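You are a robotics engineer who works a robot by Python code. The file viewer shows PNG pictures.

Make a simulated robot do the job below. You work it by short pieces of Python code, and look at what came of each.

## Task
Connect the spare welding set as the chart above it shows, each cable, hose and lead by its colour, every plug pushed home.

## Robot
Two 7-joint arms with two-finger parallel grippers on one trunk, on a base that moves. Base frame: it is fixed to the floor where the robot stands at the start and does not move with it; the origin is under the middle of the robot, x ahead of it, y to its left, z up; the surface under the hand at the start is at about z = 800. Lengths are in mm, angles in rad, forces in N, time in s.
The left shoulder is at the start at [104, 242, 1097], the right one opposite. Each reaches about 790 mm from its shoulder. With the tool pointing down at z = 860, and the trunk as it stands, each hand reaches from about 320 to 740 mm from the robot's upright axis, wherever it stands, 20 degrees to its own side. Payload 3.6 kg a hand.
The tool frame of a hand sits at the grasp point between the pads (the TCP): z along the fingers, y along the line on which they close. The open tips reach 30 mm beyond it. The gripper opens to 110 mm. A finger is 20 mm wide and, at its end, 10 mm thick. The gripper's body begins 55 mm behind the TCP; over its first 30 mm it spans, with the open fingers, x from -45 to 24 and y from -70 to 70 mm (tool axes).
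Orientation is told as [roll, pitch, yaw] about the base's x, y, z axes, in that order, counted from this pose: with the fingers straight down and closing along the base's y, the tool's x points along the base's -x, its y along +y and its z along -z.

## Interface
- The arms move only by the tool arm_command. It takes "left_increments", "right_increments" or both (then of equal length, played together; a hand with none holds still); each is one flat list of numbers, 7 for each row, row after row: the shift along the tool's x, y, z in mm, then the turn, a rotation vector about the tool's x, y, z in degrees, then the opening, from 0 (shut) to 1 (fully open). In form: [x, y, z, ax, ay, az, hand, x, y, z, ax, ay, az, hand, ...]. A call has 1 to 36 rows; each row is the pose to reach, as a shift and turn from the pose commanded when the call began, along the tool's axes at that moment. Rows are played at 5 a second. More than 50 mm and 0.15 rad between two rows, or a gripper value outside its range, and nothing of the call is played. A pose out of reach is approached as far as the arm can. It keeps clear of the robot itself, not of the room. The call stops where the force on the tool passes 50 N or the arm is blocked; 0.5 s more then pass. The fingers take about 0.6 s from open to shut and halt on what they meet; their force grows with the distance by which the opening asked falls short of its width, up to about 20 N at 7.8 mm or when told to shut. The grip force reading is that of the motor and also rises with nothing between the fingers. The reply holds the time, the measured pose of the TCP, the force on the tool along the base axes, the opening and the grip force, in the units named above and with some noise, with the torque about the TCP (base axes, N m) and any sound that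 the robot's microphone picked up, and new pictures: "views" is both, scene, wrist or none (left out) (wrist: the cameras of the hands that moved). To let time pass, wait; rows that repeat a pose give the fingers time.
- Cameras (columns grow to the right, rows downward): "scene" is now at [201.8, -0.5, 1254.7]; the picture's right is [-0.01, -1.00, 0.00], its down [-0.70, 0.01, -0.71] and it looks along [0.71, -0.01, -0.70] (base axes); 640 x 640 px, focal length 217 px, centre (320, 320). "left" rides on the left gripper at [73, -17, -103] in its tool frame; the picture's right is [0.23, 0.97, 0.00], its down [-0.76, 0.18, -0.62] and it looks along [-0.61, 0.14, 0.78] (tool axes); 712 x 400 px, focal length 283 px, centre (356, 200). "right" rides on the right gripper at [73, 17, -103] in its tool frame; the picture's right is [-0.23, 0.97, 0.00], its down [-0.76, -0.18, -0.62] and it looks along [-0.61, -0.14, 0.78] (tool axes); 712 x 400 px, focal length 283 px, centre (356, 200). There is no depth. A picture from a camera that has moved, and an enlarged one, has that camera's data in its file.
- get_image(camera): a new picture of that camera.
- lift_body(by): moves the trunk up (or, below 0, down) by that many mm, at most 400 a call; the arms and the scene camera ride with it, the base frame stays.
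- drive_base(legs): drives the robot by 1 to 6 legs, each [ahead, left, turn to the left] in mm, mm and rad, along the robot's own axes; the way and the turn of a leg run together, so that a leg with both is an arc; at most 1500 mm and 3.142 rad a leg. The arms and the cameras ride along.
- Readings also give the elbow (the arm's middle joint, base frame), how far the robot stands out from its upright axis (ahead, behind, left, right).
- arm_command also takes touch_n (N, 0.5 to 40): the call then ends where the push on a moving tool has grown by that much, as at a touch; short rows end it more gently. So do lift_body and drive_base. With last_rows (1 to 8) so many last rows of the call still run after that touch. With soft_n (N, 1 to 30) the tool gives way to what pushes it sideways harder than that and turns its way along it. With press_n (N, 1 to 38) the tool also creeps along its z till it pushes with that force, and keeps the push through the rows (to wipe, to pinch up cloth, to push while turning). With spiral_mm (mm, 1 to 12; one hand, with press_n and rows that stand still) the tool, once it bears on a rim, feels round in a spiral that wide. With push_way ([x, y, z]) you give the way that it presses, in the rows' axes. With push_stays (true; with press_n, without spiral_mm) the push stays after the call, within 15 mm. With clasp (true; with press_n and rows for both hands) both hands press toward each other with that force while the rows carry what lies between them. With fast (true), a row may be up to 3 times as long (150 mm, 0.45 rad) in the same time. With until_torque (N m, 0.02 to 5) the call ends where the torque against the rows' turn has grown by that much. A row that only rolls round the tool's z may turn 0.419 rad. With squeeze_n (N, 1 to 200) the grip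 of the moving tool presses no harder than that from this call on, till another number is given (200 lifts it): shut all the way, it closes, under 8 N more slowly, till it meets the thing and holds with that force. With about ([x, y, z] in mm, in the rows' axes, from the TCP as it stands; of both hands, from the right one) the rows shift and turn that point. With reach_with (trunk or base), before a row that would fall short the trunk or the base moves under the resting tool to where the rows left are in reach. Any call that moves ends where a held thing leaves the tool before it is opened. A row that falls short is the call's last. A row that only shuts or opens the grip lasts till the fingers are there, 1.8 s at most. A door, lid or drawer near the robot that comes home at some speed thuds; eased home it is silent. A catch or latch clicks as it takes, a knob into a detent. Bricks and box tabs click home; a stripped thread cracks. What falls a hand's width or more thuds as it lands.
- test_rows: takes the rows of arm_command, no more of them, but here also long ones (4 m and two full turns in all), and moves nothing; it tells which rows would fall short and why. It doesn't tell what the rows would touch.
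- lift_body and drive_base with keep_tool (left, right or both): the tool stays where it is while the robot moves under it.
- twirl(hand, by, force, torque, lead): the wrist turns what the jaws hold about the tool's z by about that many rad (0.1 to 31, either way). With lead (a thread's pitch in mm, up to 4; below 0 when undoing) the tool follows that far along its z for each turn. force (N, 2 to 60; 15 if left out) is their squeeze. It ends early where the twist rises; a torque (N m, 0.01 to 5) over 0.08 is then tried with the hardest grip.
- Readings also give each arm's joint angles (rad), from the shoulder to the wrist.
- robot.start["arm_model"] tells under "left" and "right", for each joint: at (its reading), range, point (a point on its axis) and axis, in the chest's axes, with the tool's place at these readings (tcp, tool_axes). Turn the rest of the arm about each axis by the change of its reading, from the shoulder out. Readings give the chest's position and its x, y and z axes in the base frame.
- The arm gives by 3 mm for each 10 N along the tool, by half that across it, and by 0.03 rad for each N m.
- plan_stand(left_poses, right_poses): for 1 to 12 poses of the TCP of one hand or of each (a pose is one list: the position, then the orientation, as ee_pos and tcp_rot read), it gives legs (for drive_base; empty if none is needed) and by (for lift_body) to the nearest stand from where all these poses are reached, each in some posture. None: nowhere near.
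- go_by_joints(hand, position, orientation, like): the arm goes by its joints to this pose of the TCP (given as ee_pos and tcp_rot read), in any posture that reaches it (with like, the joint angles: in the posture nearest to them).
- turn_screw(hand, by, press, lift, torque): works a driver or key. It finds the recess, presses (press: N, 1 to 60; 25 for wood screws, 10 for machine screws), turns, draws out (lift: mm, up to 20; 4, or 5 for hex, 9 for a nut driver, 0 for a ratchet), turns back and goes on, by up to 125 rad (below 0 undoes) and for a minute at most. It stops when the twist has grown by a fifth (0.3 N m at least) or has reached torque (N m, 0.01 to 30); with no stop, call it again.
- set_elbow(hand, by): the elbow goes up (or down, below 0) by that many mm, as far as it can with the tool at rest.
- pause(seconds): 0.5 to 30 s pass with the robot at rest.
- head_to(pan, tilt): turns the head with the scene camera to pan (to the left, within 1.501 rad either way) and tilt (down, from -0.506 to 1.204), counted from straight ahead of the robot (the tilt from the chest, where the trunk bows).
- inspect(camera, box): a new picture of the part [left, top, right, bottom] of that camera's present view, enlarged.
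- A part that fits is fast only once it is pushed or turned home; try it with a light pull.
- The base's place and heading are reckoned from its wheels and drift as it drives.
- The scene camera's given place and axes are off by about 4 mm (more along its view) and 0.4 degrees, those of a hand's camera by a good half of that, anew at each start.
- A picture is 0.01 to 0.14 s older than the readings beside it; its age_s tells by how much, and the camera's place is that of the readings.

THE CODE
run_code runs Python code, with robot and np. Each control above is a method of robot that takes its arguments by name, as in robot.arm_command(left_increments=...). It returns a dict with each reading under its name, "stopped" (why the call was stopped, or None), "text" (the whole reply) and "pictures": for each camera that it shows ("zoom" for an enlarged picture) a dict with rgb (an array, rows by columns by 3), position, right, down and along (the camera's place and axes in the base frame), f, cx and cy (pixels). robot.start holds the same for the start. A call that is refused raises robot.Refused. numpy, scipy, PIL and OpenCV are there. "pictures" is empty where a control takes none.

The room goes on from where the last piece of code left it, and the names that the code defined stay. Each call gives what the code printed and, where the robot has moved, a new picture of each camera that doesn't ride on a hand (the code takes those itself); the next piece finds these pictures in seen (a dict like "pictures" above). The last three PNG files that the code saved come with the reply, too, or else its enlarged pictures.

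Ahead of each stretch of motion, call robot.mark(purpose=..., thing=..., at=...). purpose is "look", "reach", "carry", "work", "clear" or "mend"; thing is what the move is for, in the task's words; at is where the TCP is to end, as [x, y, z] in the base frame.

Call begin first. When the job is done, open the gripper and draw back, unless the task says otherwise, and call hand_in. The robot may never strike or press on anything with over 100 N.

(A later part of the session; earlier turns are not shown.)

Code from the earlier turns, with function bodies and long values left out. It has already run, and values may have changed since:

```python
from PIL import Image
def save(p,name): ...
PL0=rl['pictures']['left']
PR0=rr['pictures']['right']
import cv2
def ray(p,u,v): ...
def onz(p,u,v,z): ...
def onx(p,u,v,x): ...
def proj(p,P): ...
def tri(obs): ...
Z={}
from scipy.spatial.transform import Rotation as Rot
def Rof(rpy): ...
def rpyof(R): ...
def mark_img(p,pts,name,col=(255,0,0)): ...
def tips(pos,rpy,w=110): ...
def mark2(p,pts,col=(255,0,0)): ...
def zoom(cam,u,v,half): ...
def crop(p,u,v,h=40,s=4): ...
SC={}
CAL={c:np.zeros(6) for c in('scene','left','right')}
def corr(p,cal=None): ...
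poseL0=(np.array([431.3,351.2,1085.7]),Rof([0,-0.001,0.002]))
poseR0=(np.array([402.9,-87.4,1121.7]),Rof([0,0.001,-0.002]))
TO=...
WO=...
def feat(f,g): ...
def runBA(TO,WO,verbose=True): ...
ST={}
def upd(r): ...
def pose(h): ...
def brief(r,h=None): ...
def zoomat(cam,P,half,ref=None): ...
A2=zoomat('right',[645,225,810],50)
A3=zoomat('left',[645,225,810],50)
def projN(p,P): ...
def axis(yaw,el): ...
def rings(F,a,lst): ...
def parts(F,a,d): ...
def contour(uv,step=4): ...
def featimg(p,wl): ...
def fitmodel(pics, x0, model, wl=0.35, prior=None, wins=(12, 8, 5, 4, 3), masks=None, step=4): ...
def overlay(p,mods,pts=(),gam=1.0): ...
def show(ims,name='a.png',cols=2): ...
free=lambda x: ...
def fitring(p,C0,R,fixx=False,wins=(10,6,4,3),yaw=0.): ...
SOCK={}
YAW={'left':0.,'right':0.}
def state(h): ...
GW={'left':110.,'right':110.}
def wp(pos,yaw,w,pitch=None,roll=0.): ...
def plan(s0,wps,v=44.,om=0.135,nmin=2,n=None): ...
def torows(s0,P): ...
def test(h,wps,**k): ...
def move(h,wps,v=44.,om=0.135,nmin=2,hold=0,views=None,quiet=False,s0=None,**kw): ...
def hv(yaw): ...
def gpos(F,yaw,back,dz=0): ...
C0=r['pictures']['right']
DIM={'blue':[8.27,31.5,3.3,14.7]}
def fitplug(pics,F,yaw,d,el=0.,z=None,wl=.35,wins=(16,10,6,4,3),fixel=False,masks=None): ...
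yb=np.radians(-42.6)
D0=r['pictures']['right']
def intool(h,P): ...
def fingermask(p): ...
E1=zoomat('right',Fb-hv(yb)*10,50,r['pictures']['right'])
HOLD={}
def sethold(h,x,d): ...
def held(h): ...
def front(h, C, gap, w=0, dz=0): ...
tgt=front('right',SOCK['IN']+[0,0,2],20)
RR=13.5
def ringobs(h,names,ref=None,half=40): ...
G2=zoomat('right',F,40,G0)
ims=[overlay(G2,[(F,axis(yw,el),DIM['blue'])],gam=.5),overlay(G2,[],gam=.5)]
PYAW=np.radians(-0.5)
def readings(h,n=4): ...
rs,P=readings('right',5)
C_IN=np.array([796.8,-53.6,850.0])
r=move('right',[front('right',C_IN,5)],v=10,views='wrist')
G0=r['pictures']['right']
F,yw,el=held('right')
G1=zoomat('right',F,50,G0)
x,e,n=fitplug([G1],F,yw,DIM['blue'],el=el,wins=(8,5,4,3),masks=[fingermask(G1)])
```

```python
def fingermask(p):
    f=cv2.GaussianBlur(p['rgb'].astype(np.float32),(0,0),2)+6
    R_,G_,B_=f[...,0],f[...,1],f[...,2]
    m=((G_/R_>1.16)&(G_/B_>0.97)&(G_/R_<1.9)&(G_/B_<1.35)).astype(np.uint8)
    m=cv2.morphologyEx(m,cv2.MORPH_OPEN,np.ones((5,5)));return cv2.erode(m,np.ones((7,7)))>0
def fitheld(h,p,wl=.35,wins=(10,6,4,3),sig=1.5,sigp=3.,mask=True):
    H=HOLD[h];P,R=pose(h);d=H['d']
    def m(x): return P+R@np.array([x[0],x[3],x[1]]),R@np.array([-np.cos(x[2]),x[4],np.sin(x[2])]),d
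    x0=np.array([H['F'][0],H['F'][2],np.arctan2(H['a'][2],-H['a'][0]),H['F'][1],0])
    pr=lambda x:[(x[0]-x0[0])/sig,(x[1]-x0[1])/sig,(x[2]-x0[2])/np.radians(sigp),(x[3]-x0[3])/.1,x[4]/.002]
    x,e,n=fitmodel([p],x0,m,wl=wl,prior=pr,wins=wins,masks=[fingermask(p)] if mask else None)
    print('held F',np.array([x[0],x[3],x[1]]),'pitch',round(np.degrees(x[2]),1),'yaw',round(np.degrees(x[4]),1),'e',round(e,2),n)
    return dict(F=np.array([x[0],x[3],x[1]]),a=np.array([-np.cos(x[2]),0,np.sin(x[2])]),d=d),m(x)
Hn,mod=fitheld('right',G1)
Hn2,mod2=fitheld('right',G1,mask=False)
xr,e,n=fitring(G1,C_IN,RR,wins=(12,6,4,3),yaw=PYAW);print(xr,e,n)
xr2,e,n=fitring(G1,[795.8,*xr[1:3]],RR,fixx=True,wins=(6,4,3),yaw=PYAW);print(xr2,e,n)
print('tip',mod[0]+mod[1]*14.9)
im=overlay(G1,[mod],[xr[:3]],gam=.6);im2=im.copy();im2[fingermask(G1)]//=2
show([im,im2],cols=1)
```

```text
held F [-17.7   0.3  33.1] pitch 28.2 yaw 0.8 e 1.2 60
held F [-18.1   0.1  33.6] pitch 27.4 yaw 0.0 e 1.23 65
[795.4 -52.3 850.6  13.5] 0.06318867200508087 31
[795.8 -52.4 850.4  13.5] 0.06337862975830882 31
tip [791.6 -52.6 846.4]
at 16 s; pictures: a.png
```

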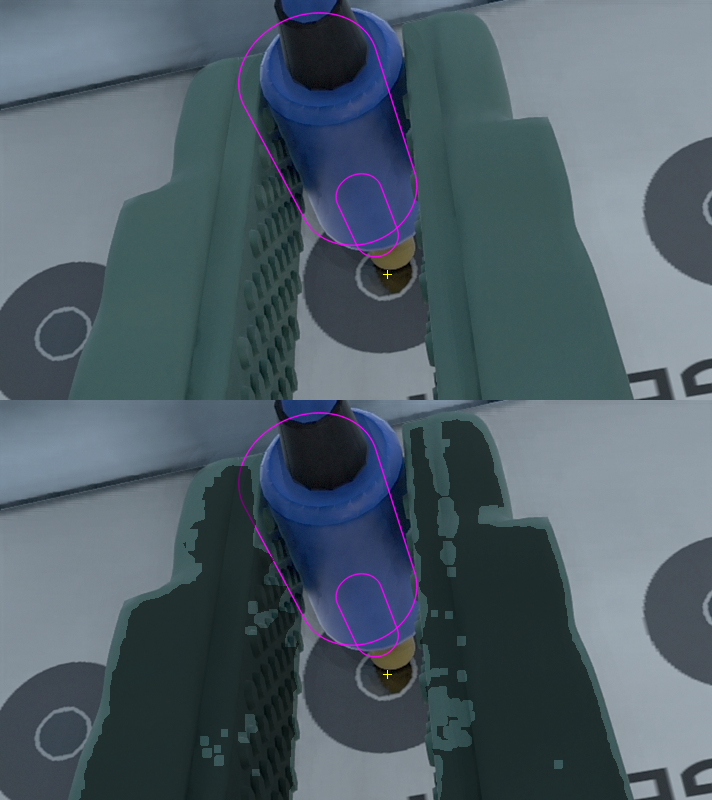

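```python
def camR(p): return np.column_stack([p['right'],p['down'],p['along']])
P,R=pose('right')
for p in (G0,G1): print(np.round(R.T@(p['position']-P),2).tolist(),np.round(R.T@camR(p),4).tolist(),p['age_s'])
for p,ps in ((PR0,poseR0),(PL0,poseL0)): print(np.round(ps[1].T@(p['position']-ps[0]),2).tolist(),np.round(ps[1].T@camR(p),4).tolist())
print(HOLD, held('right'))
print(r['text'])
print(robot.get_image(camera='right')['text'])
```

```text
[72.51, 18.65, -102.78] [[-0.2263, -0.7615, -0.6075], [0.9741, -0.1781, -0.1395], [-0.0019, -0.6233, 0.782]] 0.038
[72.51, 18.65, -102.78] [[-0.2263, -0.7615, -0.6075], [0.9741, -0.1781, -0.1395], [-0.0019, -0.6233, 0.782]] 0.038
[73.43, 15.55, -103.03] [[-0.2244, -0.7611, -0.6086], [0.9745, -0.1767, -0.1386], [-0.002, -0.6242, 0.7813]]
[72.93, -17.55, -103.17] [[0.2268, -0.7629, -0.6055], [0.974, 0.1782, 0.1403], [0.0008, -0.6215, 0.7834]]
{'right': {'F': array([-17.8,   0. ,  31.8]), 'a': array([-0.9,  0. ,  0.4]), 'd': [8.5, 31.7, 3.35, 14.9]}} (array([776.2, -53. , 848.6]), np.float64(-0.0031762951007317563), np.float64(0.00029060977169336816))
t: 15.6
left_ee_pos: [550.4, 557.8, 1086.2]
left_tcp_rot: [0.0, 0.0, 0.009]
left_contact_force: [0.3, -0.1, 0.6]
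left_moment: [-0.01, 0.0, -0.02]
left_grip_width: 109.8
left_grip_force: 0.0
left_joint angles: [2.452, 1.197, -1.759, 1.939, 2.848, -2.388, 1.679]
left_elbow: [334.8, 728.0, 1177.9]
right_ee_pos: [746.9, -52.9, 870.2]
right_tcp_rot: [0.004, -0.426, -0.007]
right_contact_force: [-1.4, 0.0, 0.2]
right_moment: [0.02, 0.01, -0.07]
right_grip_width: 15.8
right_grip_force: 20.0
right_joint angles: [2.039, 0.768, -2.087, 1.669, -2.115, 1.11, -2.412]
right_elbow: [465.3, -231.4, 1141.9]
right joints allow a turn about the tool's z of: [5.934, -0.698]
trunk travel left (down, up): [-216.0, 548.0]
robot x, y, heading: [122.5, 200.1, 0.006]
stands out: [646.0, 310.0, 591.0, 517.0]
chest position: [204.6, 205.5, 1103.5]
chest axes: [[0.9727, 0.0072, -0.232], [-0.0074, 1.0, -0.0001], [0.232, 0.0019, 0.9727]]
head pan, tilt: [0.0, 0.602]
taken
at 16 s; pictures: none, as the robot has not moved
```

```python
prs=[(PR0,[402.7,-87.5,1121.6],[0,.001,-.002]),(A2,[524.3,118.6,1123.3],[-0.001,0.001,0.005]),(C0,[645.5,247.3,879.6],[-0.005,-0.441,-0.738]),(D0,[645.5,248.4,831.5],[0.004,-0.433,-0.74]),(E1,[644.5,249.7,832.8],[0.003,-0.43,-0.744]),(G2,[736.8,-57.7,871.9],[-0.004,-0.429,-0.001]),(G1,[746.9,-52.9,870.2],[0.004,-0.426,-0.007])]
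Rm=Rof([0,.001,-.002]).T@camR(PR0)
for p,P,e in prs:
    R=Rof(e);print(np.round(R.T@(p['position']-P),2).tolist(),np.round(p['position']-P-R@[73,17,-103],2).tolist(),np.round(Rot.from_matrix(camR(p)@Rm.T@R.T).as_rotvec(),4).tolist())
prs=[(PL0,[431.4,351.0,1085.5],[0,-.001,.002]),(A3,[549.6,556.6,1086.0],[0,0,0.009])]
for p,P,e in prs:
    R=Rof(e);print(np.round(R.T@(p['position']-P),2).tolist(),np.round(R.T@camR(p),4).tolist())
```

```text
[73.23, 15.65, -103.13] [-0.24, -1.35, 0.13] [-0.0, -0.0, 0.0]
[73.62, 16.37, -101.24] [-0.62, -0.64, -1.76] [-0.0008, 0.0025, -0.0009]
[72.78, 16.03, -104.1] [-0.85, -0.53, 1.09] [0.0032, 0.0015, -0.0028]
[73.1, 17.59, -104.12] [-0.02, 0.81, 0.98] [-0.0004, 0.0015, -0.0035]
[72.65, 16.21, -102.58] [-0.17, -0.91, -0.24] [-0.0008, 0.0003, -0.003]
[71.82, 16.19, -101.53] [1.68, -0.82, -0.84] [0.0014, 0.0047, -0.0029]
[72.51, 18.65, -102.78] [0.55, 1.65, 0.01] [0.0009, 0.0011, -0.0016]
[73.03, -17.35, -103.37] [[0.2268, -0.7629, -0.6055], [0.974, 0.1782, 0.1403], [0.0008, -0.6215, 0.7834]]
[72.84, -15.45, -103.1] [[0.2267, -0.7615, -0.6072], [0.974, 0.1781, 0.1402], [0.0013, -0.6232, 0.782]]
at 16 s; pictures: none, as the robot has not moved
```

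```python
def orth(M): u,s,vt=np.linalg.svd(M);return u@vt
MR={'right':orth(np.array([[-0.2267,-0.7615,-0.607],[0.974,-0.178,-0.140],[-0.001,-0.623,0.782]])),'left':orth(np.array([[0.2267,-0.7615,-0.607],[0.974,0.178,0.140],[0.001,-0.623,0.782]]))}
MT={'right':np.array([73,17,-103.]),'left':np.array([73,-17,-103.])}
def fix(p,ps=None):
    h=p['cam']
    if h=='scene': return p
    P,R=pose(h) if ps is None else ps
    p['position']=P+R@MT[h];p['right'],p['down'],p['along']=(R@MR[h]).T
    return p
for k,p in Z.items():
    if p['cam']!='scene': fix(p,poseL0 if p['cam']=='left' else poseR0)
for (c,i),(p,uv) in SC.items(): fix(p,poseL0 if c=='left' else poseR0)
cal,PTS,fun=runBA(TO,WO)
CAL.update(cal)
_zoom=zoom
def zoom(cam,u,v,half): return fix(_zoom(cam,u,v,half))
def upd(r):
    ST.update({k:v for k,v in r.items() if k not in('pictures',)})
    for c,p in r.get('pictures',{}).items():
        if c!='zoom': p['cam']=c;fix(p)
    return r
def snap(cam):
    p=robot.get_image(camera=cam)['pictures'][cam];p['cam']=cam;return fix(p)
def nominal(h):
    return fix(dict(cam=h,f=283.2,cx=356.,cy=200.))
def zoomat(cam,P,half,ref=None):
    ref=nominal(cam) if cam!='scene' else (ref or snap(cam))
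    u,v=proj(corr(ref),P)
    return zoom(cam,u,v,half)
fix(E1,(np.array([644.5,249.7,832.8]),Rof([0.003,-0.43,-0.744])))
x,e,n=fitplug([E1],[665.9,230.1,812.4],-0.744,DIM['blue'],wins=(12,8,5,4,3),masks=[fingermask(E1)]);print(x[:3],np.degrees(x[3:]),round(e,2),n,Rof([0.003,-0.43,-0.744]).T@(x[:3]-[644.5,249.7,832.8]))
fix(G1)
Hn,mod=fitheld('right',G1)
xr,e,n=fitring(G1,C_IN,RR,wins=(12,6,4,3),yaw=PYAW);print(xr,e,n)
print('tip',mod[0]+mod[1]*14.9)
show([overlay(G1,[mod],[xr[:3]],gam=.6)],cols=1)
```

```text
scene [-1.5  2.  -5.5] [0.02, -0.25, -0.28] sd [0.6 2.  1. ] [0.17, 0.09, 0.04]
left [-0.8 -0.1  2.5] [0.0, -0.02, 0.04] sd [0.2 1.3 1.7] [0.17, 0.1, 0.06]
right [-1.5  4.6  1.9] [0.03, 0.01, -0.2] sd [0.2 1.3 1.7] [0.16, 0.08, 0.06]
g [ 23.2  25.1  45.9 -67.8   9.6  55.7  26.2] [0.4 0.1 0.2 2.1 0.2 0.3 2.2]
rms 0.3723252616046676
[665.4 230.3 812.4] [-42.3   0.2] 0.14 109 [-17.4  -0.2  30.4]
held F [-17.7  -0.3  30.8] pitch 23.9 yaw 0.1 e 0.24 110
[795.1 -55.3 850.5  13.5] 0.06513703675885858 31
tip [790.6 -53.4 849.6]
at 16 s; pictures: a.png
```

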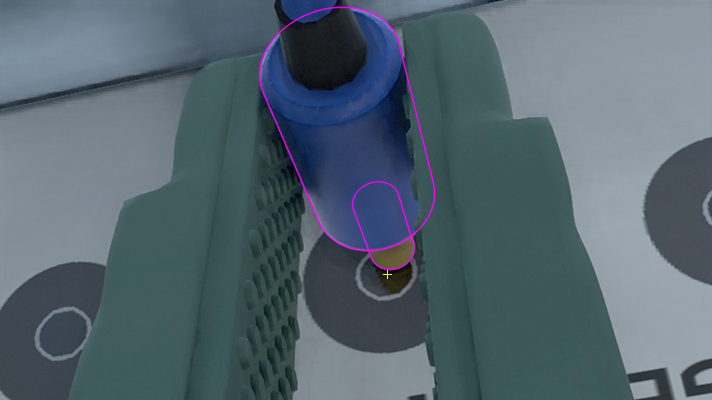

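```python
HOLD['right']=Hn;C_IN=xr[:3]
s0=state('right')
P=np.array([front('right',C_IN,g) for g in (3,1.5,-1,-4,-7,-10,-13,-15)])
r=upd(robot.arm_command(right_increments=torows(s0,P),touch_n=5));brief(r,'right')
F,yw,el=held('right');print('F',F,'depth',F[0]+14.9-C_IN[0])
G1=zoomat('right',F,50)
Hn,mod=fitheld('right',G1)
xr,e,n=fitring(G1,C_IN,RR,wins=(8,6,4,3),yaw=PYAW);print(xr,e,n)
show([overlay(G1,[mod],[C_IN],gam=.6)],cols=1)
```

```text
right t 17.1 pos [751.9, -52.6, 873.0] rot [0.007, -0.417, -0.012] F [-1.2, -0.7, 3.6] M [0.0, -0.11, -0.06] w 15.8 gf 20.0 q [2.04, 0.76, -2.08, 1.64, -2.09, 1.12, -2.44] elb [467.0, -231.6, 1143.0]
  STOP: stopped in row 5 (right hand): the force on the tool changed by as much as was asked; the commanded pose now lies on the row's line, as far along as the tool got {"right joints allow a turn about the tool's z of": [5.934, -0.698], 'stopped in row 5 (right hand)': "the force on the tool changed by as much as was asked; the commanded pose now lies on the row's line, as far along as the tool got"}
F [780.6 -53.1 852. ] depth 0.31815181303613826
held F [-17.2  -0.4  30.7] pitch 25.5 yaw -0.2 e 0.46 109
[759.1 -48.7 869.4  13.5] 0.3378544967564214 14
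at 17 s; pictures: scene, a.png
```

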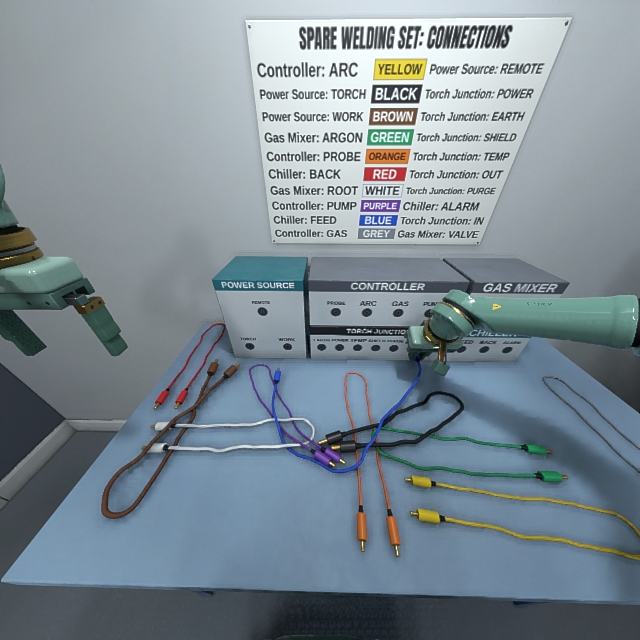

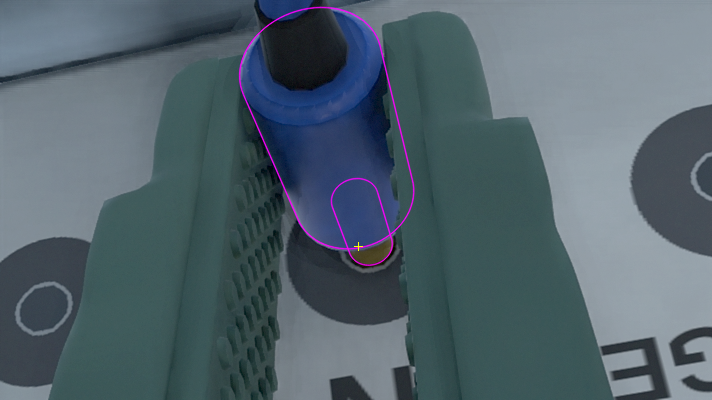

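```python
def rel(h,ds,w=None,**kw):
    # ds: base-frame shifts from the commanded pose
    P,R=pose(h);w=GW[h] if w is None else w;ws=w if np.ndim(w) else [w]*len(ds);rows=[]
    for d,ww in zip(ds,ws): rows+=[float(x) for x in R.T@np.array(d,float)]+[0,0,0,float(ww/110)]
    r=upd(robot.arm_command(**{h+'_increments':rows},**kw));GW[h]=ws[-1]
    print(h,'t',r['t'],'pos',r[h+'_ee_pos'],'rot',r[h+'_tcp_rot'],'F',r[h+'_contact_force'],r.get(h+'_mean force'),'M',r[h+'_moment'],'w',r[h+'_grip_width'],'|',r['stopped'],[l for l in r['text'].split('\n') if l.split(':')[0] not in r or 'sound' in l or 'heard' in l])
    return r
r=rel('right',[[1,0,1],[3,0,1.2],[5,0,1.2],[7,0,1.2],[7,0,1.2],[7,0,1.2]],touch_n=10)
print(r['text'])
F,yw,el=held('right');print('F',F,'depth',F[0]+14.9-C_IN[0])
G1=zoomat('right',F,50)
Hn,mod=fitheld('right',G1)
show([overlay(G1,[mod],[C_IN],gam=.6)],cols=1)
```

```text
right t 18.4 pos [756.5, -52.9, 873.7] rot [0.0, -0.416, -0.005] F [-4.9, 1.6, 2.1] [-3.91, 2.02, 1.66] M [0.01, -0.01, 0.04] w 15.8 | None []
t: 18.4
left_ee_pos: [548.6, 557.6, 1085.1]
left_tcp_rot: [0.0, 0.0, 0.009]
left_contact_force: [-0.3, -0.5, -0.3]
left_mean force: [-0.22, -0.16, -0.45]
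left_moment: [-0.01, -0.01, -0.01]
left_grip_width: 109.8
left_grip_force: 0.1
left_joint angles: [2.452, 1.197, -1.759, 1.939, 2.848, -2.388, 1.679]
left_elbow: [334.8, 728.0, 1177.9]
right_ee_pos: [756.5, -52.9, 873.7]
right_tcp_rot: [0.0, -0.416, -0.005]
right_contact_force: [-4.9, 1.6, 2.1]
right_mean force: [-3.91, 2.02, 1.66]
right_moment: [0.01, -0.01, 0.04]
right_grip_width: 15.8
right_grip_force: 20.3
right_joint angles: [2.035, 0.745, -2.08, 1.613, -2.075, 1.119, -2.464]
right_elbow: [467.9, -229.0, 1146.1]
right joints allow a turn about the tool's z of: [5.934, -0.524]
trunk travel left (down, up): [-217.0, 546.0]
robot x, y, heading: [122.4, 200.1, 0.006]
stands out: [655.0, 310.0, 591.0, 512.0]
chest position: [204.0, 205.6, 1103.6]
chest axes: [[0.9728, 0.0072, -0.2314], [-0.0075, 1.0, -0.0003], [0.2314, 0.002, 0.9729]]
head pan, tilt: [0.0, 0.602]
F [785.1 -53.4 852.7] depth 4.897990025031618
held F [-17.9  -0.4  31. ] pitch 23.5 yaw -0.1 e 0.42 92
at 19 s; pictures: scene, a.png
```

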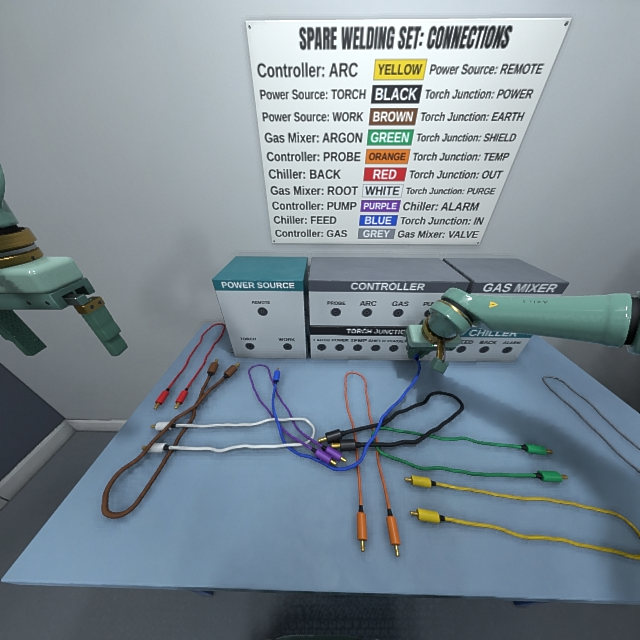

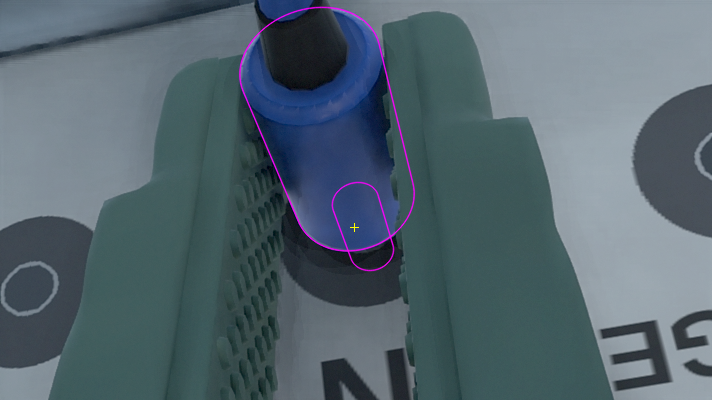

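```python
LOG=[]
def logleft(h='left'):
    p=robot.get_image(camera=h)['pictures'][h];R=camR(p)@MR[h].T;P=p['position']-R@MT[h]
    LOG.append((ST['t'],P,rpyof(R),ST[h+'_ee_pos'],ST[h+'_tcp_rot']));print('cam-derived',P,np.round(rpyof(R),4).tolist(),'read',ST[h+'_ee_pos'],ST[h+'_tcp_rot'])
logleft();logleft('right')
r=rel('right',[[d,0.02*d,.3] for d in (3,6,8,10,12,14,16)],touch_n=14)
logleft();logleft('right')
F,yw,el=held('right');print('F',F,'depth',F[0]+14.9-C_IN[0])
G1=zoomat('right',F,50)
Hn,mod=fitheld('right',G1)
S=zoomat('scene',F,53)
show([overlay(G1,[mod],[C_IN],gam=.6)],cols=1);save(S,'b.png')
```

```text
cam-derived [ 549.3  558.4 1086.2] [-0.0003, -0.0006, 0.0092] read [548.6, 557.6, 1085.1] [0.0, 0.0, 0.009]
cam-derived [756.5 -52.9 873.6] [-0.0006, -0.4143, -0.0076] read [756.5, -52.9, 873.7] [0.0, -0.416, -0.005]
right t 20.6 pos [764.5, -53.5, 874.5] rot [-0.001, -0.408, -0.01] F [-5.4, 0.7, 2.5] None M [0.04, -0.01, 0.0] w 15.8 | stopped in row 7 (right hand): the force on the tool changed by as much as was asked; the commanded pose now lies on the row's line, as far along as the tool got ['heard: snap']
cam-derived [ 549.   557.3 1084.3] [0.0001, -0.0011, 0.0095] read [548.5, 557.7, 1085.3] [0.0, 0.0, 0.009]
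cam-derived [764.2 -54.2 874.2] [-0.0005, -0.4089, -0.0102] read [764.5, -53.5, 874.5] [-0.001, -0.408, -0.01]
F [793.  -54.1 853.3] depth 12.726003479341784
held F [-17.9  -0.5  31.1] pitch 23.5 yaw -0.2 e 0.4 92
at 21 s; pictures: scene, a.png, b.png
```

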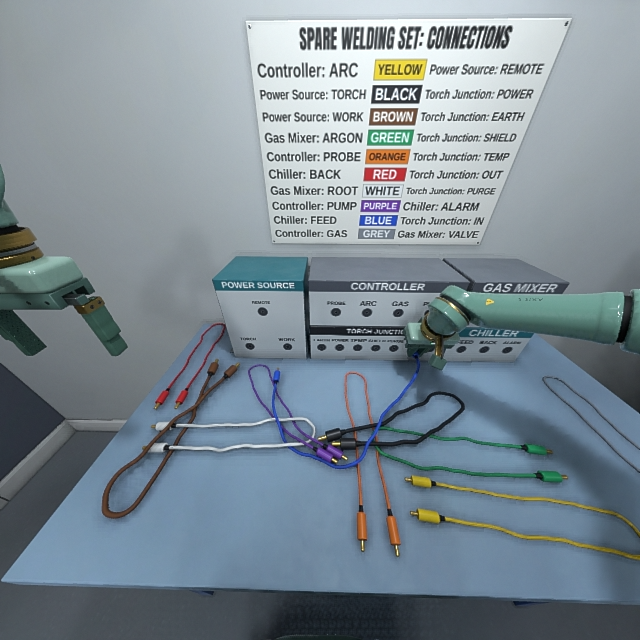

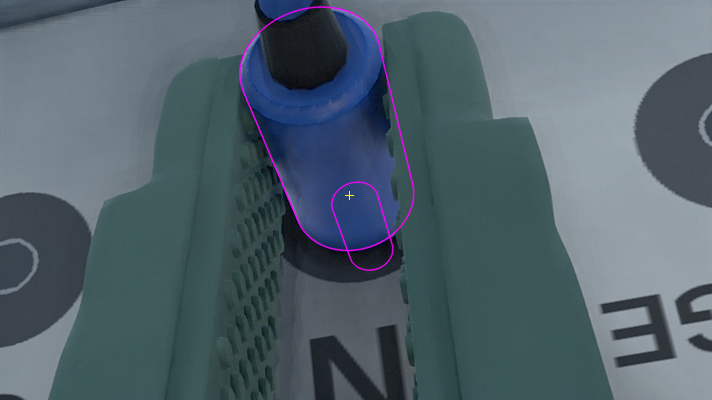

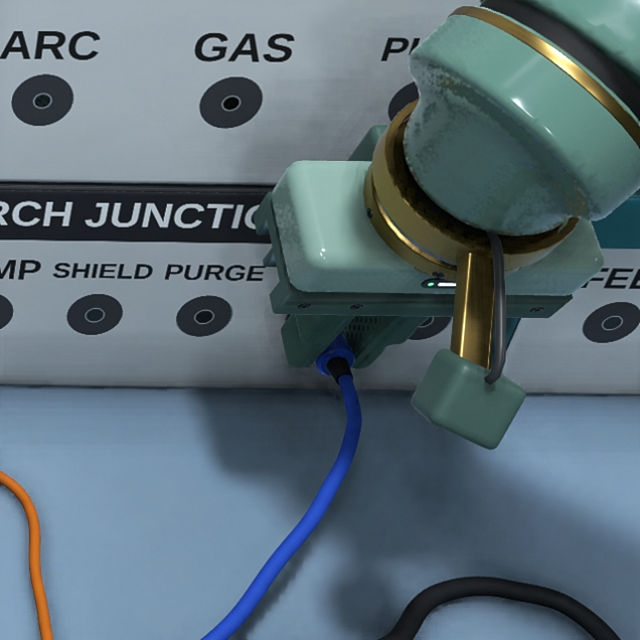

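```python
print('plug face',mod[0],'axis',mod[1])
for nm in ['PURGE','SHIELD','FEED']:
    p=zoomat('right',SOCK[nm]+[-5,1,3],50)
    for R_ in(13.5,13.25):
        print(nm,R_,fitring(p,SOCK[nm]+[-5,1,3],R_,wins=(25,12,6,4,3),yaw=PYAW))
r=rel('right',[[-1.5,0,0],[-3,0,0],[-4,0,0],[-4,0,0],[-4,0,0]])
G1=zoomat('right',F,50)
Hn,mod=fitheld('right',G1)
for nm in ['PURGE']:
    p=zoomat('right',SOCK[nm]+[-5,1,3],50)
    print(nm,fitring(p,SOCK[nm]+[-5,1,3],13.25,wins=(25,12,6,4,3),yaw=PYAW),mod[0])
show([overlay(G1,[mod],[C_IN],gam=.6)],cols=1)
```

```text
plug face [793.3 -54.3 853.1] axis [ 1. -0. -0.]
PURGE 13.5 (array([796.4,  -1. , 851.1,  13.5]), np.float64(0.07120103708387572), 72)
PURGE 13.25 (array([793.8,  -1.6, 852.8,  13.3]), np.float64(0.06349614092255801), 72)
SHIELD 13.5 (array([796.6,  52.4, 851.3,  13.5]), np.float64(0.12330394878528621), 72)
SHIELD 13.25 (array([794. ,  50.7, 853. ,  13.3]), np.float64(0.12428325884990893), 72)
FEED 13.5 (array([ 794.8, -200.3,  850.9,   13.5]), np.float64(0.10360660664340676), 72)
FEED 13.25 (array([ 792.3, -197.3,  852.6,   13.2]), np.float64(0.10356343749950135), 72)
right t 21.7 pos [763.0, -51.8, 873.1] rot [0.0, -0.427, -0.007] F [5.6, 0.9, 0.4] [5.91, 0.82, 1.17] M [-0.01, -0.21, -0.02] w 15.8 | None []
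held F [-17.9  -0.5  31. ] pitch 23.5 yaw -0.1 e 0.41 87
PURGE (array([792.7,   0.2, 852.2,  13.2]), np.float64(0.07876533101635849), 72) [792.1 -52.5 852.3]
at 22 s; pictures: scene, a.png
```

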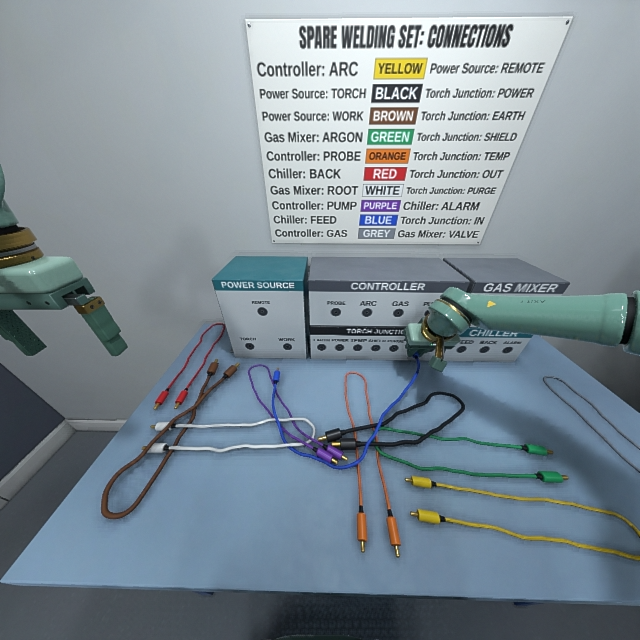

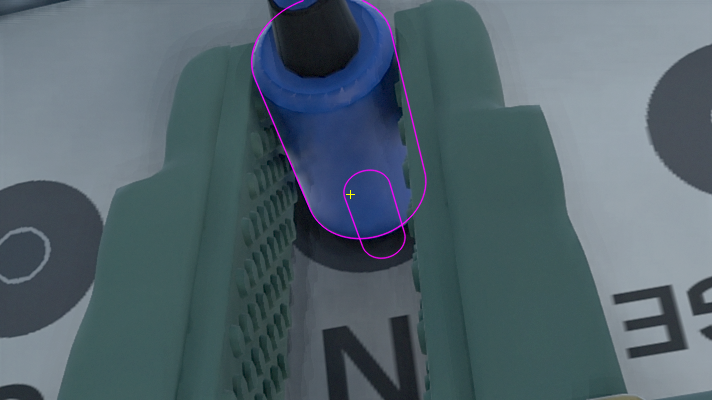

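```python
RR=13.25
LOC={k:np.array([0,(v[1]-SOCK['IN'][1])*0.988,0 if v[2]<900 else 121.0]) for k,v in SOCK.items()}
REG=np.array([793.2,-53.8,852.6,np.radians(-0.4)])
def setreg(reg):
    global REG,PYAW
    REG=np.array(reg);PYAW=REG[3];Rz=Rot.from_euler('z',PYAW).as_matrix()
    for k in LOC: SOCK[k]=REG[:3]+Rz@LOC[k]
setreg(REG)
print({k:v.round(1).tolist() for k,v in SOCK.items()})
A1=zoom('scene',275,385,53)
A2=zoom('scene',325,450,53)
A3=zoomat('left',[690,300,810],60)
```

```text
{'REMOTE': [796.1, 359.5, 973.6], 'TORCH': [796.5, 414.0, 852.6], 'WORK': [795.7, 304.9, 852.6], 'EARTH': [795.0, 206.4, 852.6], 'PROBE': [794.8, 170.4, 973.6], 'ARC': [794.2, 90.5, 973.6], 'GAS': [793.6, 10.4, 973.6], 'PUMP': [793.1, -69.9, 973.6], 'POWER': [794.7, 155.6, 852.6], 'TEMP': [794.3, 102.6, 852.6], 'SHIELD': [793.9, 50.5, 852.6], 'PURGE': [793.6, -1.7, 852.6], 'IN': [793.2, -53.8, 852.6], 'OUT': [792.8, -106.0, 852.6], 'VALVE': [792.2, -195.8, 973.6], 'ARGON': [791.7, -261.5, 973.6], 'ROOT': [791.3, -327.3, 973.6], 'FEED': [792.2, -195.7, 852.6], 'BACK': [791.8, -261.4, 852.6], 'ALARM': [791.3, -327.2, 852.6]}
at 22 s; pictures: 108_zoom.png, 109_zoom.png, 110_zoom.png
```

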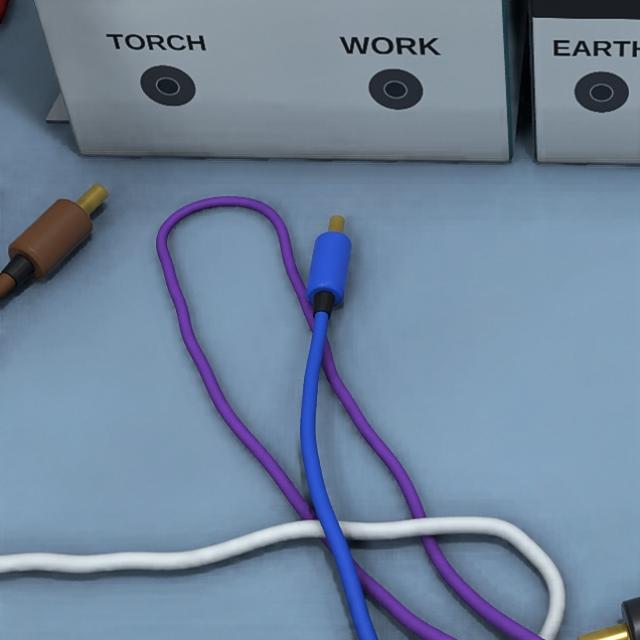

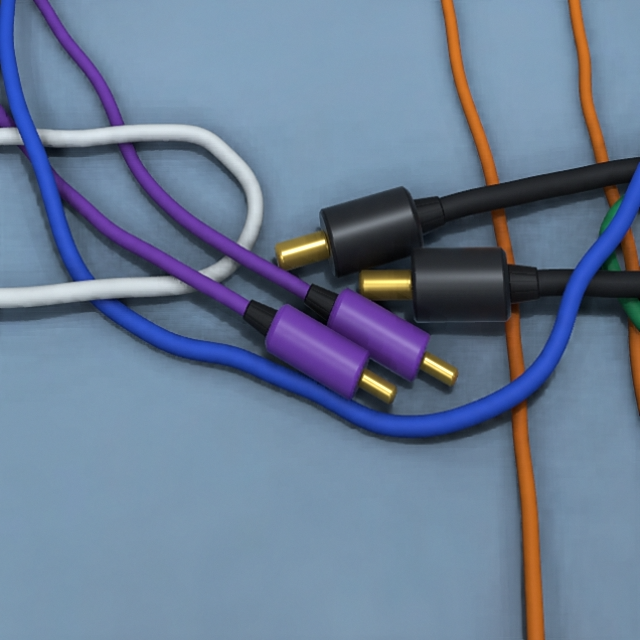

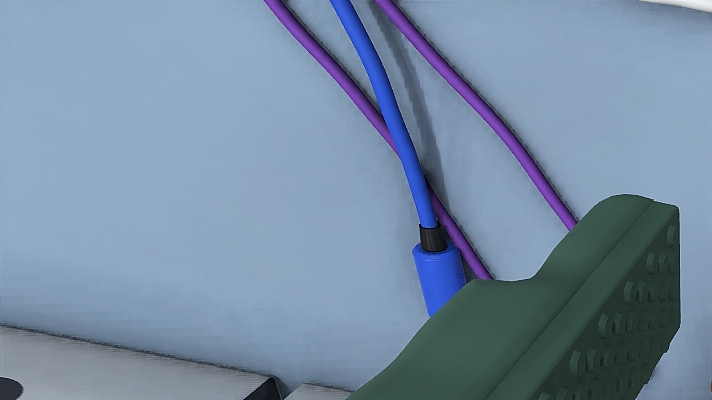

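```python
ZT=803.0
SB=np.array([-2.5,-1,0])
def scenefit(p,tip,back,col,wl=.35,dims=False):
    d=DIM.get(col,[9,34,3.3,15]);z=ZT+d[0];c=corr(p)
    T=onz(c,*tip,z);B=onz(c,*back,z);a=T-B;Lt=np.linalg.norm(a);a/=Lt;yaw=np.arctan2(a[1],a[0])
    if dims:
        d=list(dims);z=ZT+d[0];d[1]=Lt-d[3]
        x,e,n=fitmodel([p],[*(T-a*d[3]),yaw,0,*d],free,wl=wl,prior=lambda x:[(x[2]-ZT-x[5])*30,x[4]*3000],wins=(8,6,4,3,3))
        d=[round(float(v),2) for v in x[5:]];print('dims',d)
    else: x,e,n=fitplug([p],T-a*d[3],yaw,d,z=z,fixel=True,wl=wl,wins=(8,5,4,3))
    print(col,'F',x[:3]+SB,'yaw',round(np.degrees(x[3]),1),'e',round(e,2),n)
    return x[:3]+SB,x[3],d,(x[:3],axis(x[3],0),d)
def bestpose(h):
    p=robot.get_image(camera=h)['pictures'][h];R=camR(p)@MR[h].T;P=p['position']-R@MT[h]
    ST[h+'_ee_pos']=list((np.array(ST[h+'_ee_pos'])+P)/2)
    R1=Rof(ST[h+'_tcp_rot']);Rm=R1@Rot.from_rotvec(Rot.from_matrix(R1.T@R).as_rotvec()/2).as_matrix()
    ST[h+'_tcp_rot']=list(rpyof(Rm))
def leave(h,wps,wopen,v=44.,om=.135,up=45,check=True,**kw):
    # open on the spot, draw back along the fingers, flow on through wps
    s0=state(h);R=Rof(s0[3:6]);s1=s0.copy();s1[6]=wopen
    a=s1.copy();a[:3]-=R[:,2]*up
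    P=np.vstack([s1,plan(s1,[a]+list(wps),v,om)]);assert len(P)<=36,len(P)
    rows=torows(s0,P)
    if check:
        t=robot.test_rows(**{h+'_increments':rows})['text']
        if 'every row is in reach' not in t: print('NOT MOVED',t);return None
    r=upd(robot.arm_command(**{h+'_increments':rows},**kw));GW[h]=P[-1,6];YAW[h]=P[-1,5]
    brief(r,h);print('   rows',len(P),'err',np.array(r[h+'_ee_pos'])-P[-1,:3]);return r
def brief(r,h=None):
    for hh in ([h] if h else ['left','right']):
        print(hh,'t',r['t'],'pos',r[hh+'_ee_pos'],'rot',r[hh+'_tcp_rot'],'F',r[hh+'_contact_force'],r.get(hh+'_mean force',''),'w',r[hh+'_grip_width'],'gf',r[hh+'_grip_force'],'q',np.round(r[hh+'_joint angles'],2).tolist(),'elb',r[hh+'_elbow'])
    odd=[l for l in r['text'].split('\n') if (l.split(':')[0] not in r or 'heard' in l) and not l.startswith('stopped in')]
    if r['stopped'] or odd: print('  STOP:',r['stopped'],odd)
def lookplug(h,F,yaw,col,wl=.35,dims=False,half=67):
    bestpose(h);d=DIM[col]
    p=zoomat(h,np.array(F)-hv(yaw)*10,half)
    x,e,n=fitplug([p],F,yaw,d,z=ZT+d[0],wl=wl,fixel=True,wins=(22,14,8,5,4))
    if dims:
        x2,e2,n=fitmodel([p],[*x,*d],free,wl=wl,prior=lambda x:[(x[2]-ZT-x[5])*30,x[4]*3000],wins=(8,5,3,3));print('  dims',x2[:3],np.degrees(x2[3:5]),np.round(x2[5:],2).tolist(),round(e2,2),n)
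        d=DIM[col]=[round(float(v),2) for v in x2[5:]];x=x2[:5]
    print('flat',x[:3],np.degrees(x[3:]),round(e,2),n)
    x,e,n=fitplug([p],x[:3],x[3],d,wl=wl,wins=(6,4,3));print('free',x[:3],np.degrees(x[3:]),round(e,2),n)
    show([snap(h)['rgb'],overlay(p,[(x[:3],axis(*x[3:5]),d)],gam=.7)],cols=1)
    return x
Fb,yb,_,m=scenefit(A1,(338,217),(326,298),'blue')
robot.mark(purpose='clear',thing='blue hose plug',at=[744,-53,914])
s=state('right')
robot.mark(purpose='reach',thing='second blue hose plug',at=gpos(Fb,yb,18).tolist())
r=leave('right',[wp([700,120,935],yb/2,38),wp(gpos(Fb,yb,18,50),yb,38)],31)
if r: x=lookplug('right',Fb,yb,'blue')
```

```text
blue F [734.6 330.1 811.5] yaw 2.8 e 0.44 51
right t 25.9 pos [705.2, 328.1, 881.9] rot [0.0, -0.424, 0.049] F [-0.3, -0.7, 0.9]  w 38.2 gf 0.0 q [1.95, -0.24, -1.95, 1.1, -2.08, 1.38, -2.15] elb [520.6, 65.6, 1131.8]
   rows 13 err [-1.6 -0.6 -0.1]
flat [734.8 329.3 811.5] [ 3. -0.] 0.12 111
free [735.7 329.2 810.5] [ 2.9 -0.6] 0.06 111
at 26 s; pictures: scene, a.png
```

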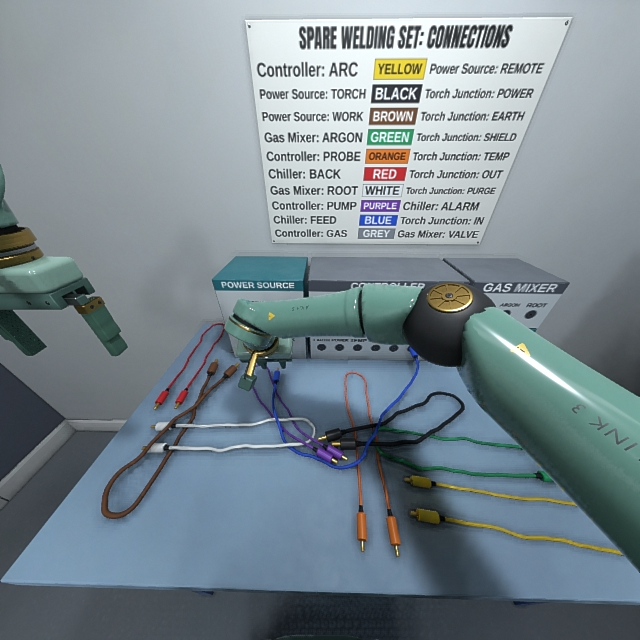

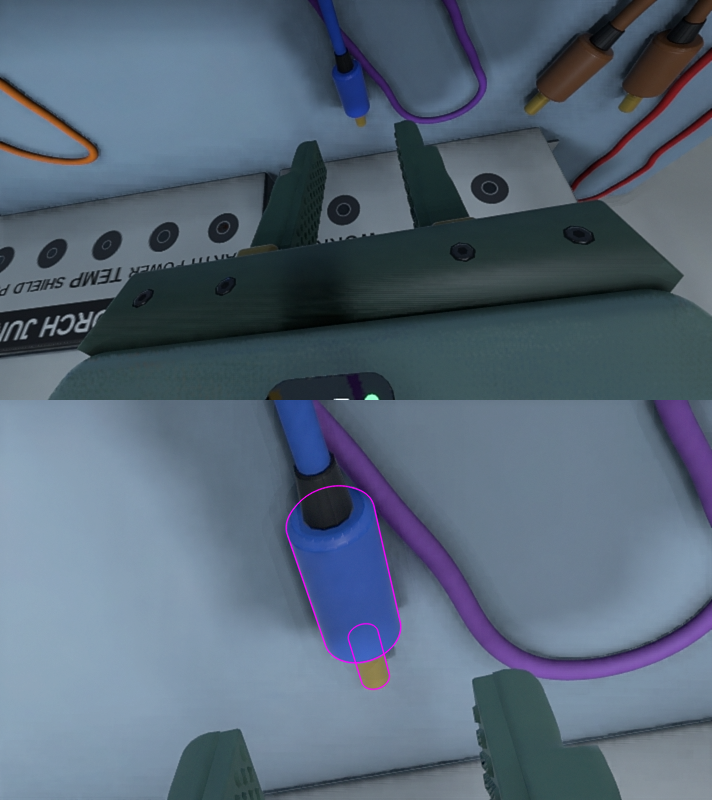

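```python
p=zoomat('right',Fb-hv(yb)*10,67);c=corr(p)
Fb=np.array([735,329.3,811.5]);yb=np.radians(3)
for uv in [(350,50),(380,88),(410,122),(440,158),(465,205),(490,245)]:
    q=onz(c,*uv,805.3)-Fb;print(round(q@hv(yb),1),round(q@hv(yb+np.pi/2),1))
def ringobs(h,names,half=45):
    o={}
    for nm in names:
        u,v=proj(corr(nominal(h)),SOCK[nm])
        if not(15<u<697 and 10<v<390): continue
        p=zoomat(h,SOCK[nm],half)
        x,e,n=fitring(p,SOCK[nm],RR,wins=(20,10,6,4,3),yaw=PYAW)
        if x is None: print(nm,'none');continue
        print(nm,x[:3],'d',x[:3]-SOCK[nm],round(e,2),n);o[nm]=(x[:3],e,n)
    return o
o=ringobs('right',['TORCH','WORK','EARTH','POWER','TEMP','SHIELD'])
```

```text
-38.4 6.3
-29.4 10.1
-20.5 14.5
-10.2 19.2
3.9 23.0
17.8 27.5
TORCH [796.8 415.9 852.2] d [ 0.3  1.9 -0.4] 0.11 72
WORK [796.5 304.8 851.8] d [ 0.8 -0.1 -0.8] 0.05 72
EARTH [795.6 204.7 851.9] d [ 0.6 -1.7 -0.7] 0.04 72
POWER [795.2 152.2 851.9] d [ 0.6 -3.5 -0.7] 0.04 72
TEMP [794.8  99.7 851.9] d [ 0.5 -2.9 -0.7] 0.04 72
SHIELD [793.8  47.8 852.1] d [-0.1 -2.7 -0.5] 0.11 72
at 26 s; pictures: 121_zoom.png, 122_zoom.png, 123_zoom.png
```

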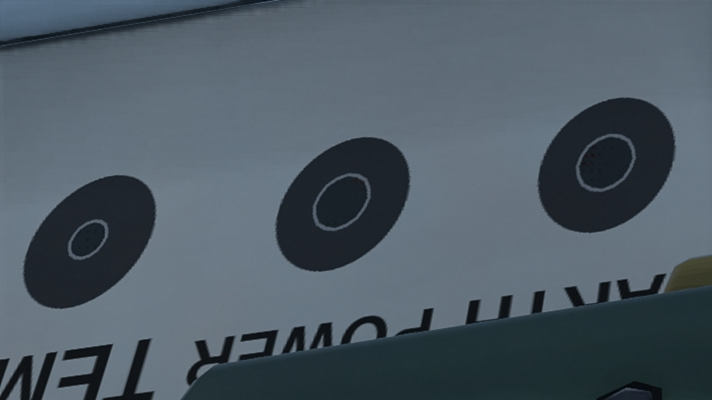

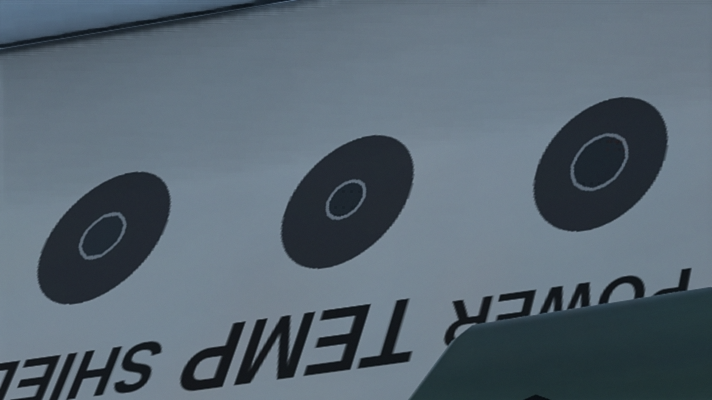

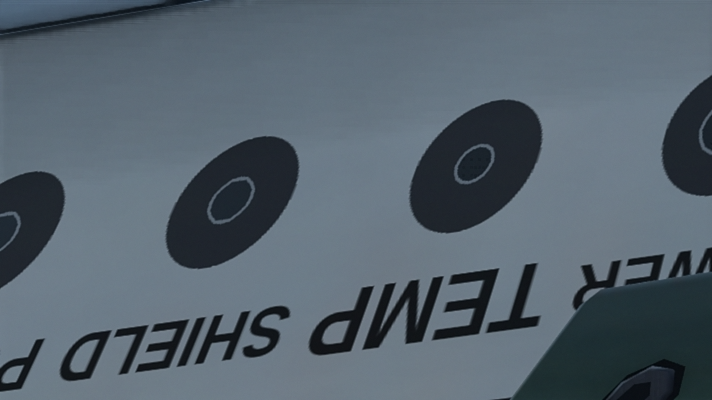

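```python
LOC['POWER']=(LOC['EARTH']+LOC['TEMP'])/2;setreg(REG)
def blank():
    Image.fromarray(np.zeros((2,2,3),np.uint8)).save('z.png')
def grab(h,F,yaw,col,back,w,wl=.35,dz=0,touch=None,side=0.):
    s0=state(h);yaw=yaw+2*np.pi*np.round((s0[5]-yaw)/(2*np.pi))
    g=gpos(F,yaw,back,dz)+hv(yaw+np.pi/2)*side;t=wp(g,yaw,w)
    P=plan(s0,[wp(g+[0,0,14],yaw,w),t],v=22)
    if touch:
        r=upd(robot.arm_command(**{h+'_increments':torows(s0,P)},touch_n=touch));brief(r,h);GW[h]=w;YAW[h]=yaw
        if r['stopped']: return None
        r=rel(h,[[0,0,0]],w=0)
    else:
        c=t.copy();c[6]=0;P=np.vstack([P,c])
        r=upd(robot.arm_command(**{h+'_increments':torows(s0,P)}));brief(r,h)
    GW[h]=0;YAW[h]=yaw;bestpose(h)
    d=DIM[col];R=Rof(t[3:6]);Fq=np.array([*F[:2],ZT+d[0]]);Ft=R.T@(Fq-g);Ft[1]=Y0[h]
    HOLD[h]=dict(F=Ft,a=R.T@hv(yaw),d=d,wl=wl,col=col)
    return checkhold(h,wins=(16,10,6,4,3),sig=3,sigp=5)
Y0={'right':-0.3,'left':0.}
def checkhold(h,pts=(),keep=True,**k):
    H=HOLD[h];F,_,_=held(h)
    p=zoomat(h,F-pose(h)[1]@H['a']*6,55)
    Hn,mod=fitheld(h,p,wl=H['wl'],mask=H['col']!='green',**k)
    if keep: H.update(Hn)
    show([snap(h)['rgb'],overlay(p,[mod],pts,gam=.6)],cols=1)
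    return p,mod
res=grab('right',Fb,yb,'blue',17.5,38)
```

```text
right t 27.6 pos [706.8, 327.0, 833.1] rot [0.008, -0.434, 0.053] F [0.5, 0.2, 0.8]  w 16.1 gf 19.9 q [1.84, -0.26, -2.0, 1.06, -2.13, 1.29, -2.1] elb [520.7, 71.4, 1097.0]
held F [-16.   -0.4  31.6] pitch 26.4 yaw 0.4 e 0.41 105
at 28 s; pictures: scene, a.png
```

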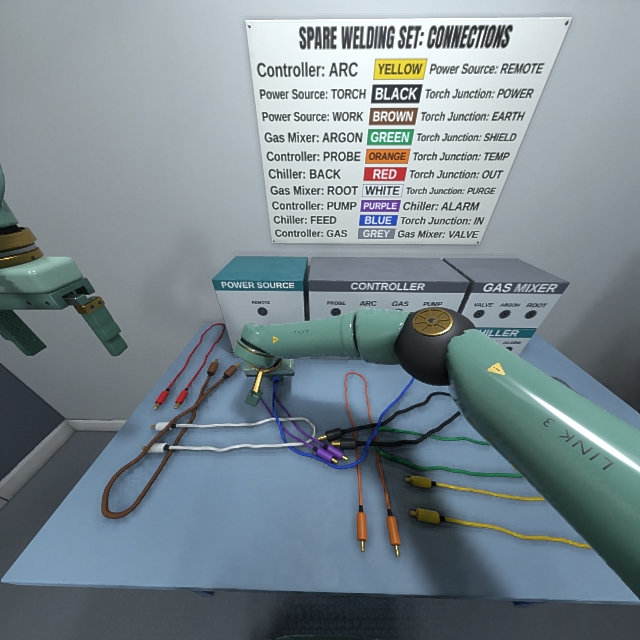

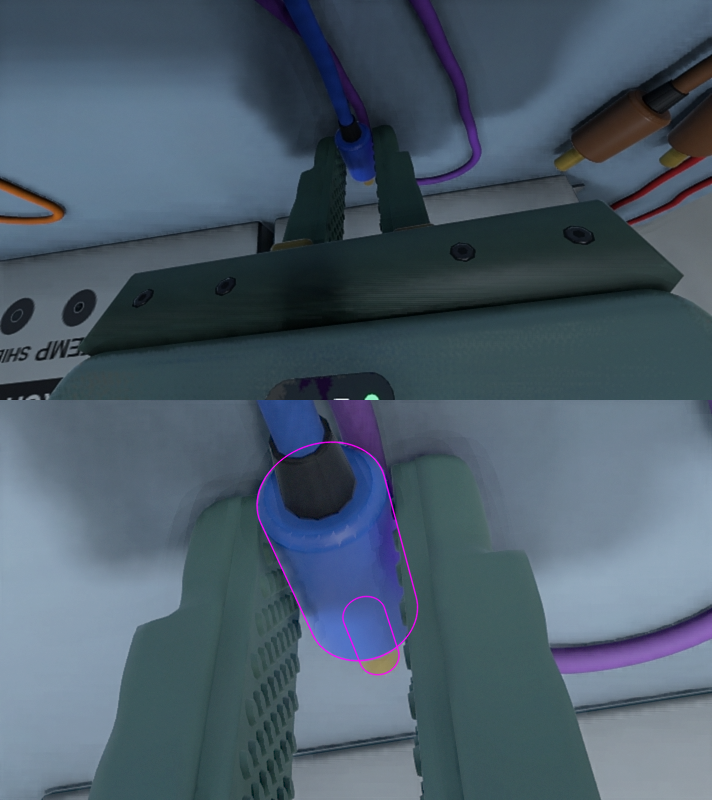

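```python
robot.mark(purpose='carry',thing='second blue hose plug to Chiller FEED',at=front('right',SOCK['FEED'],8)[:3].tolist())
r=move('right',[wp([700,322,870],yb,0),wp([692,300,925],0,0)],v=35)
res=checkhold('right')
```

```text
right t 29.1 pos [693.5, 301.1, 927.0] rot [0.0, -0.444, -0.002] F [-0.1, -0.4, 0.7]  w 15.8 gf 20.1 q [2.08, -0.14, -1.93, 1.3, -2.06, 1.43, -2.06] elb [521.5, 35.2, 1170.2]
   rows 5 err [1.5 1.1 2. ]
held F [-16.4  -0.4  32.3] pitch 25.7 yaw 0.4 e 0.43 105
at 29 s; pictures: scene, a.png
```

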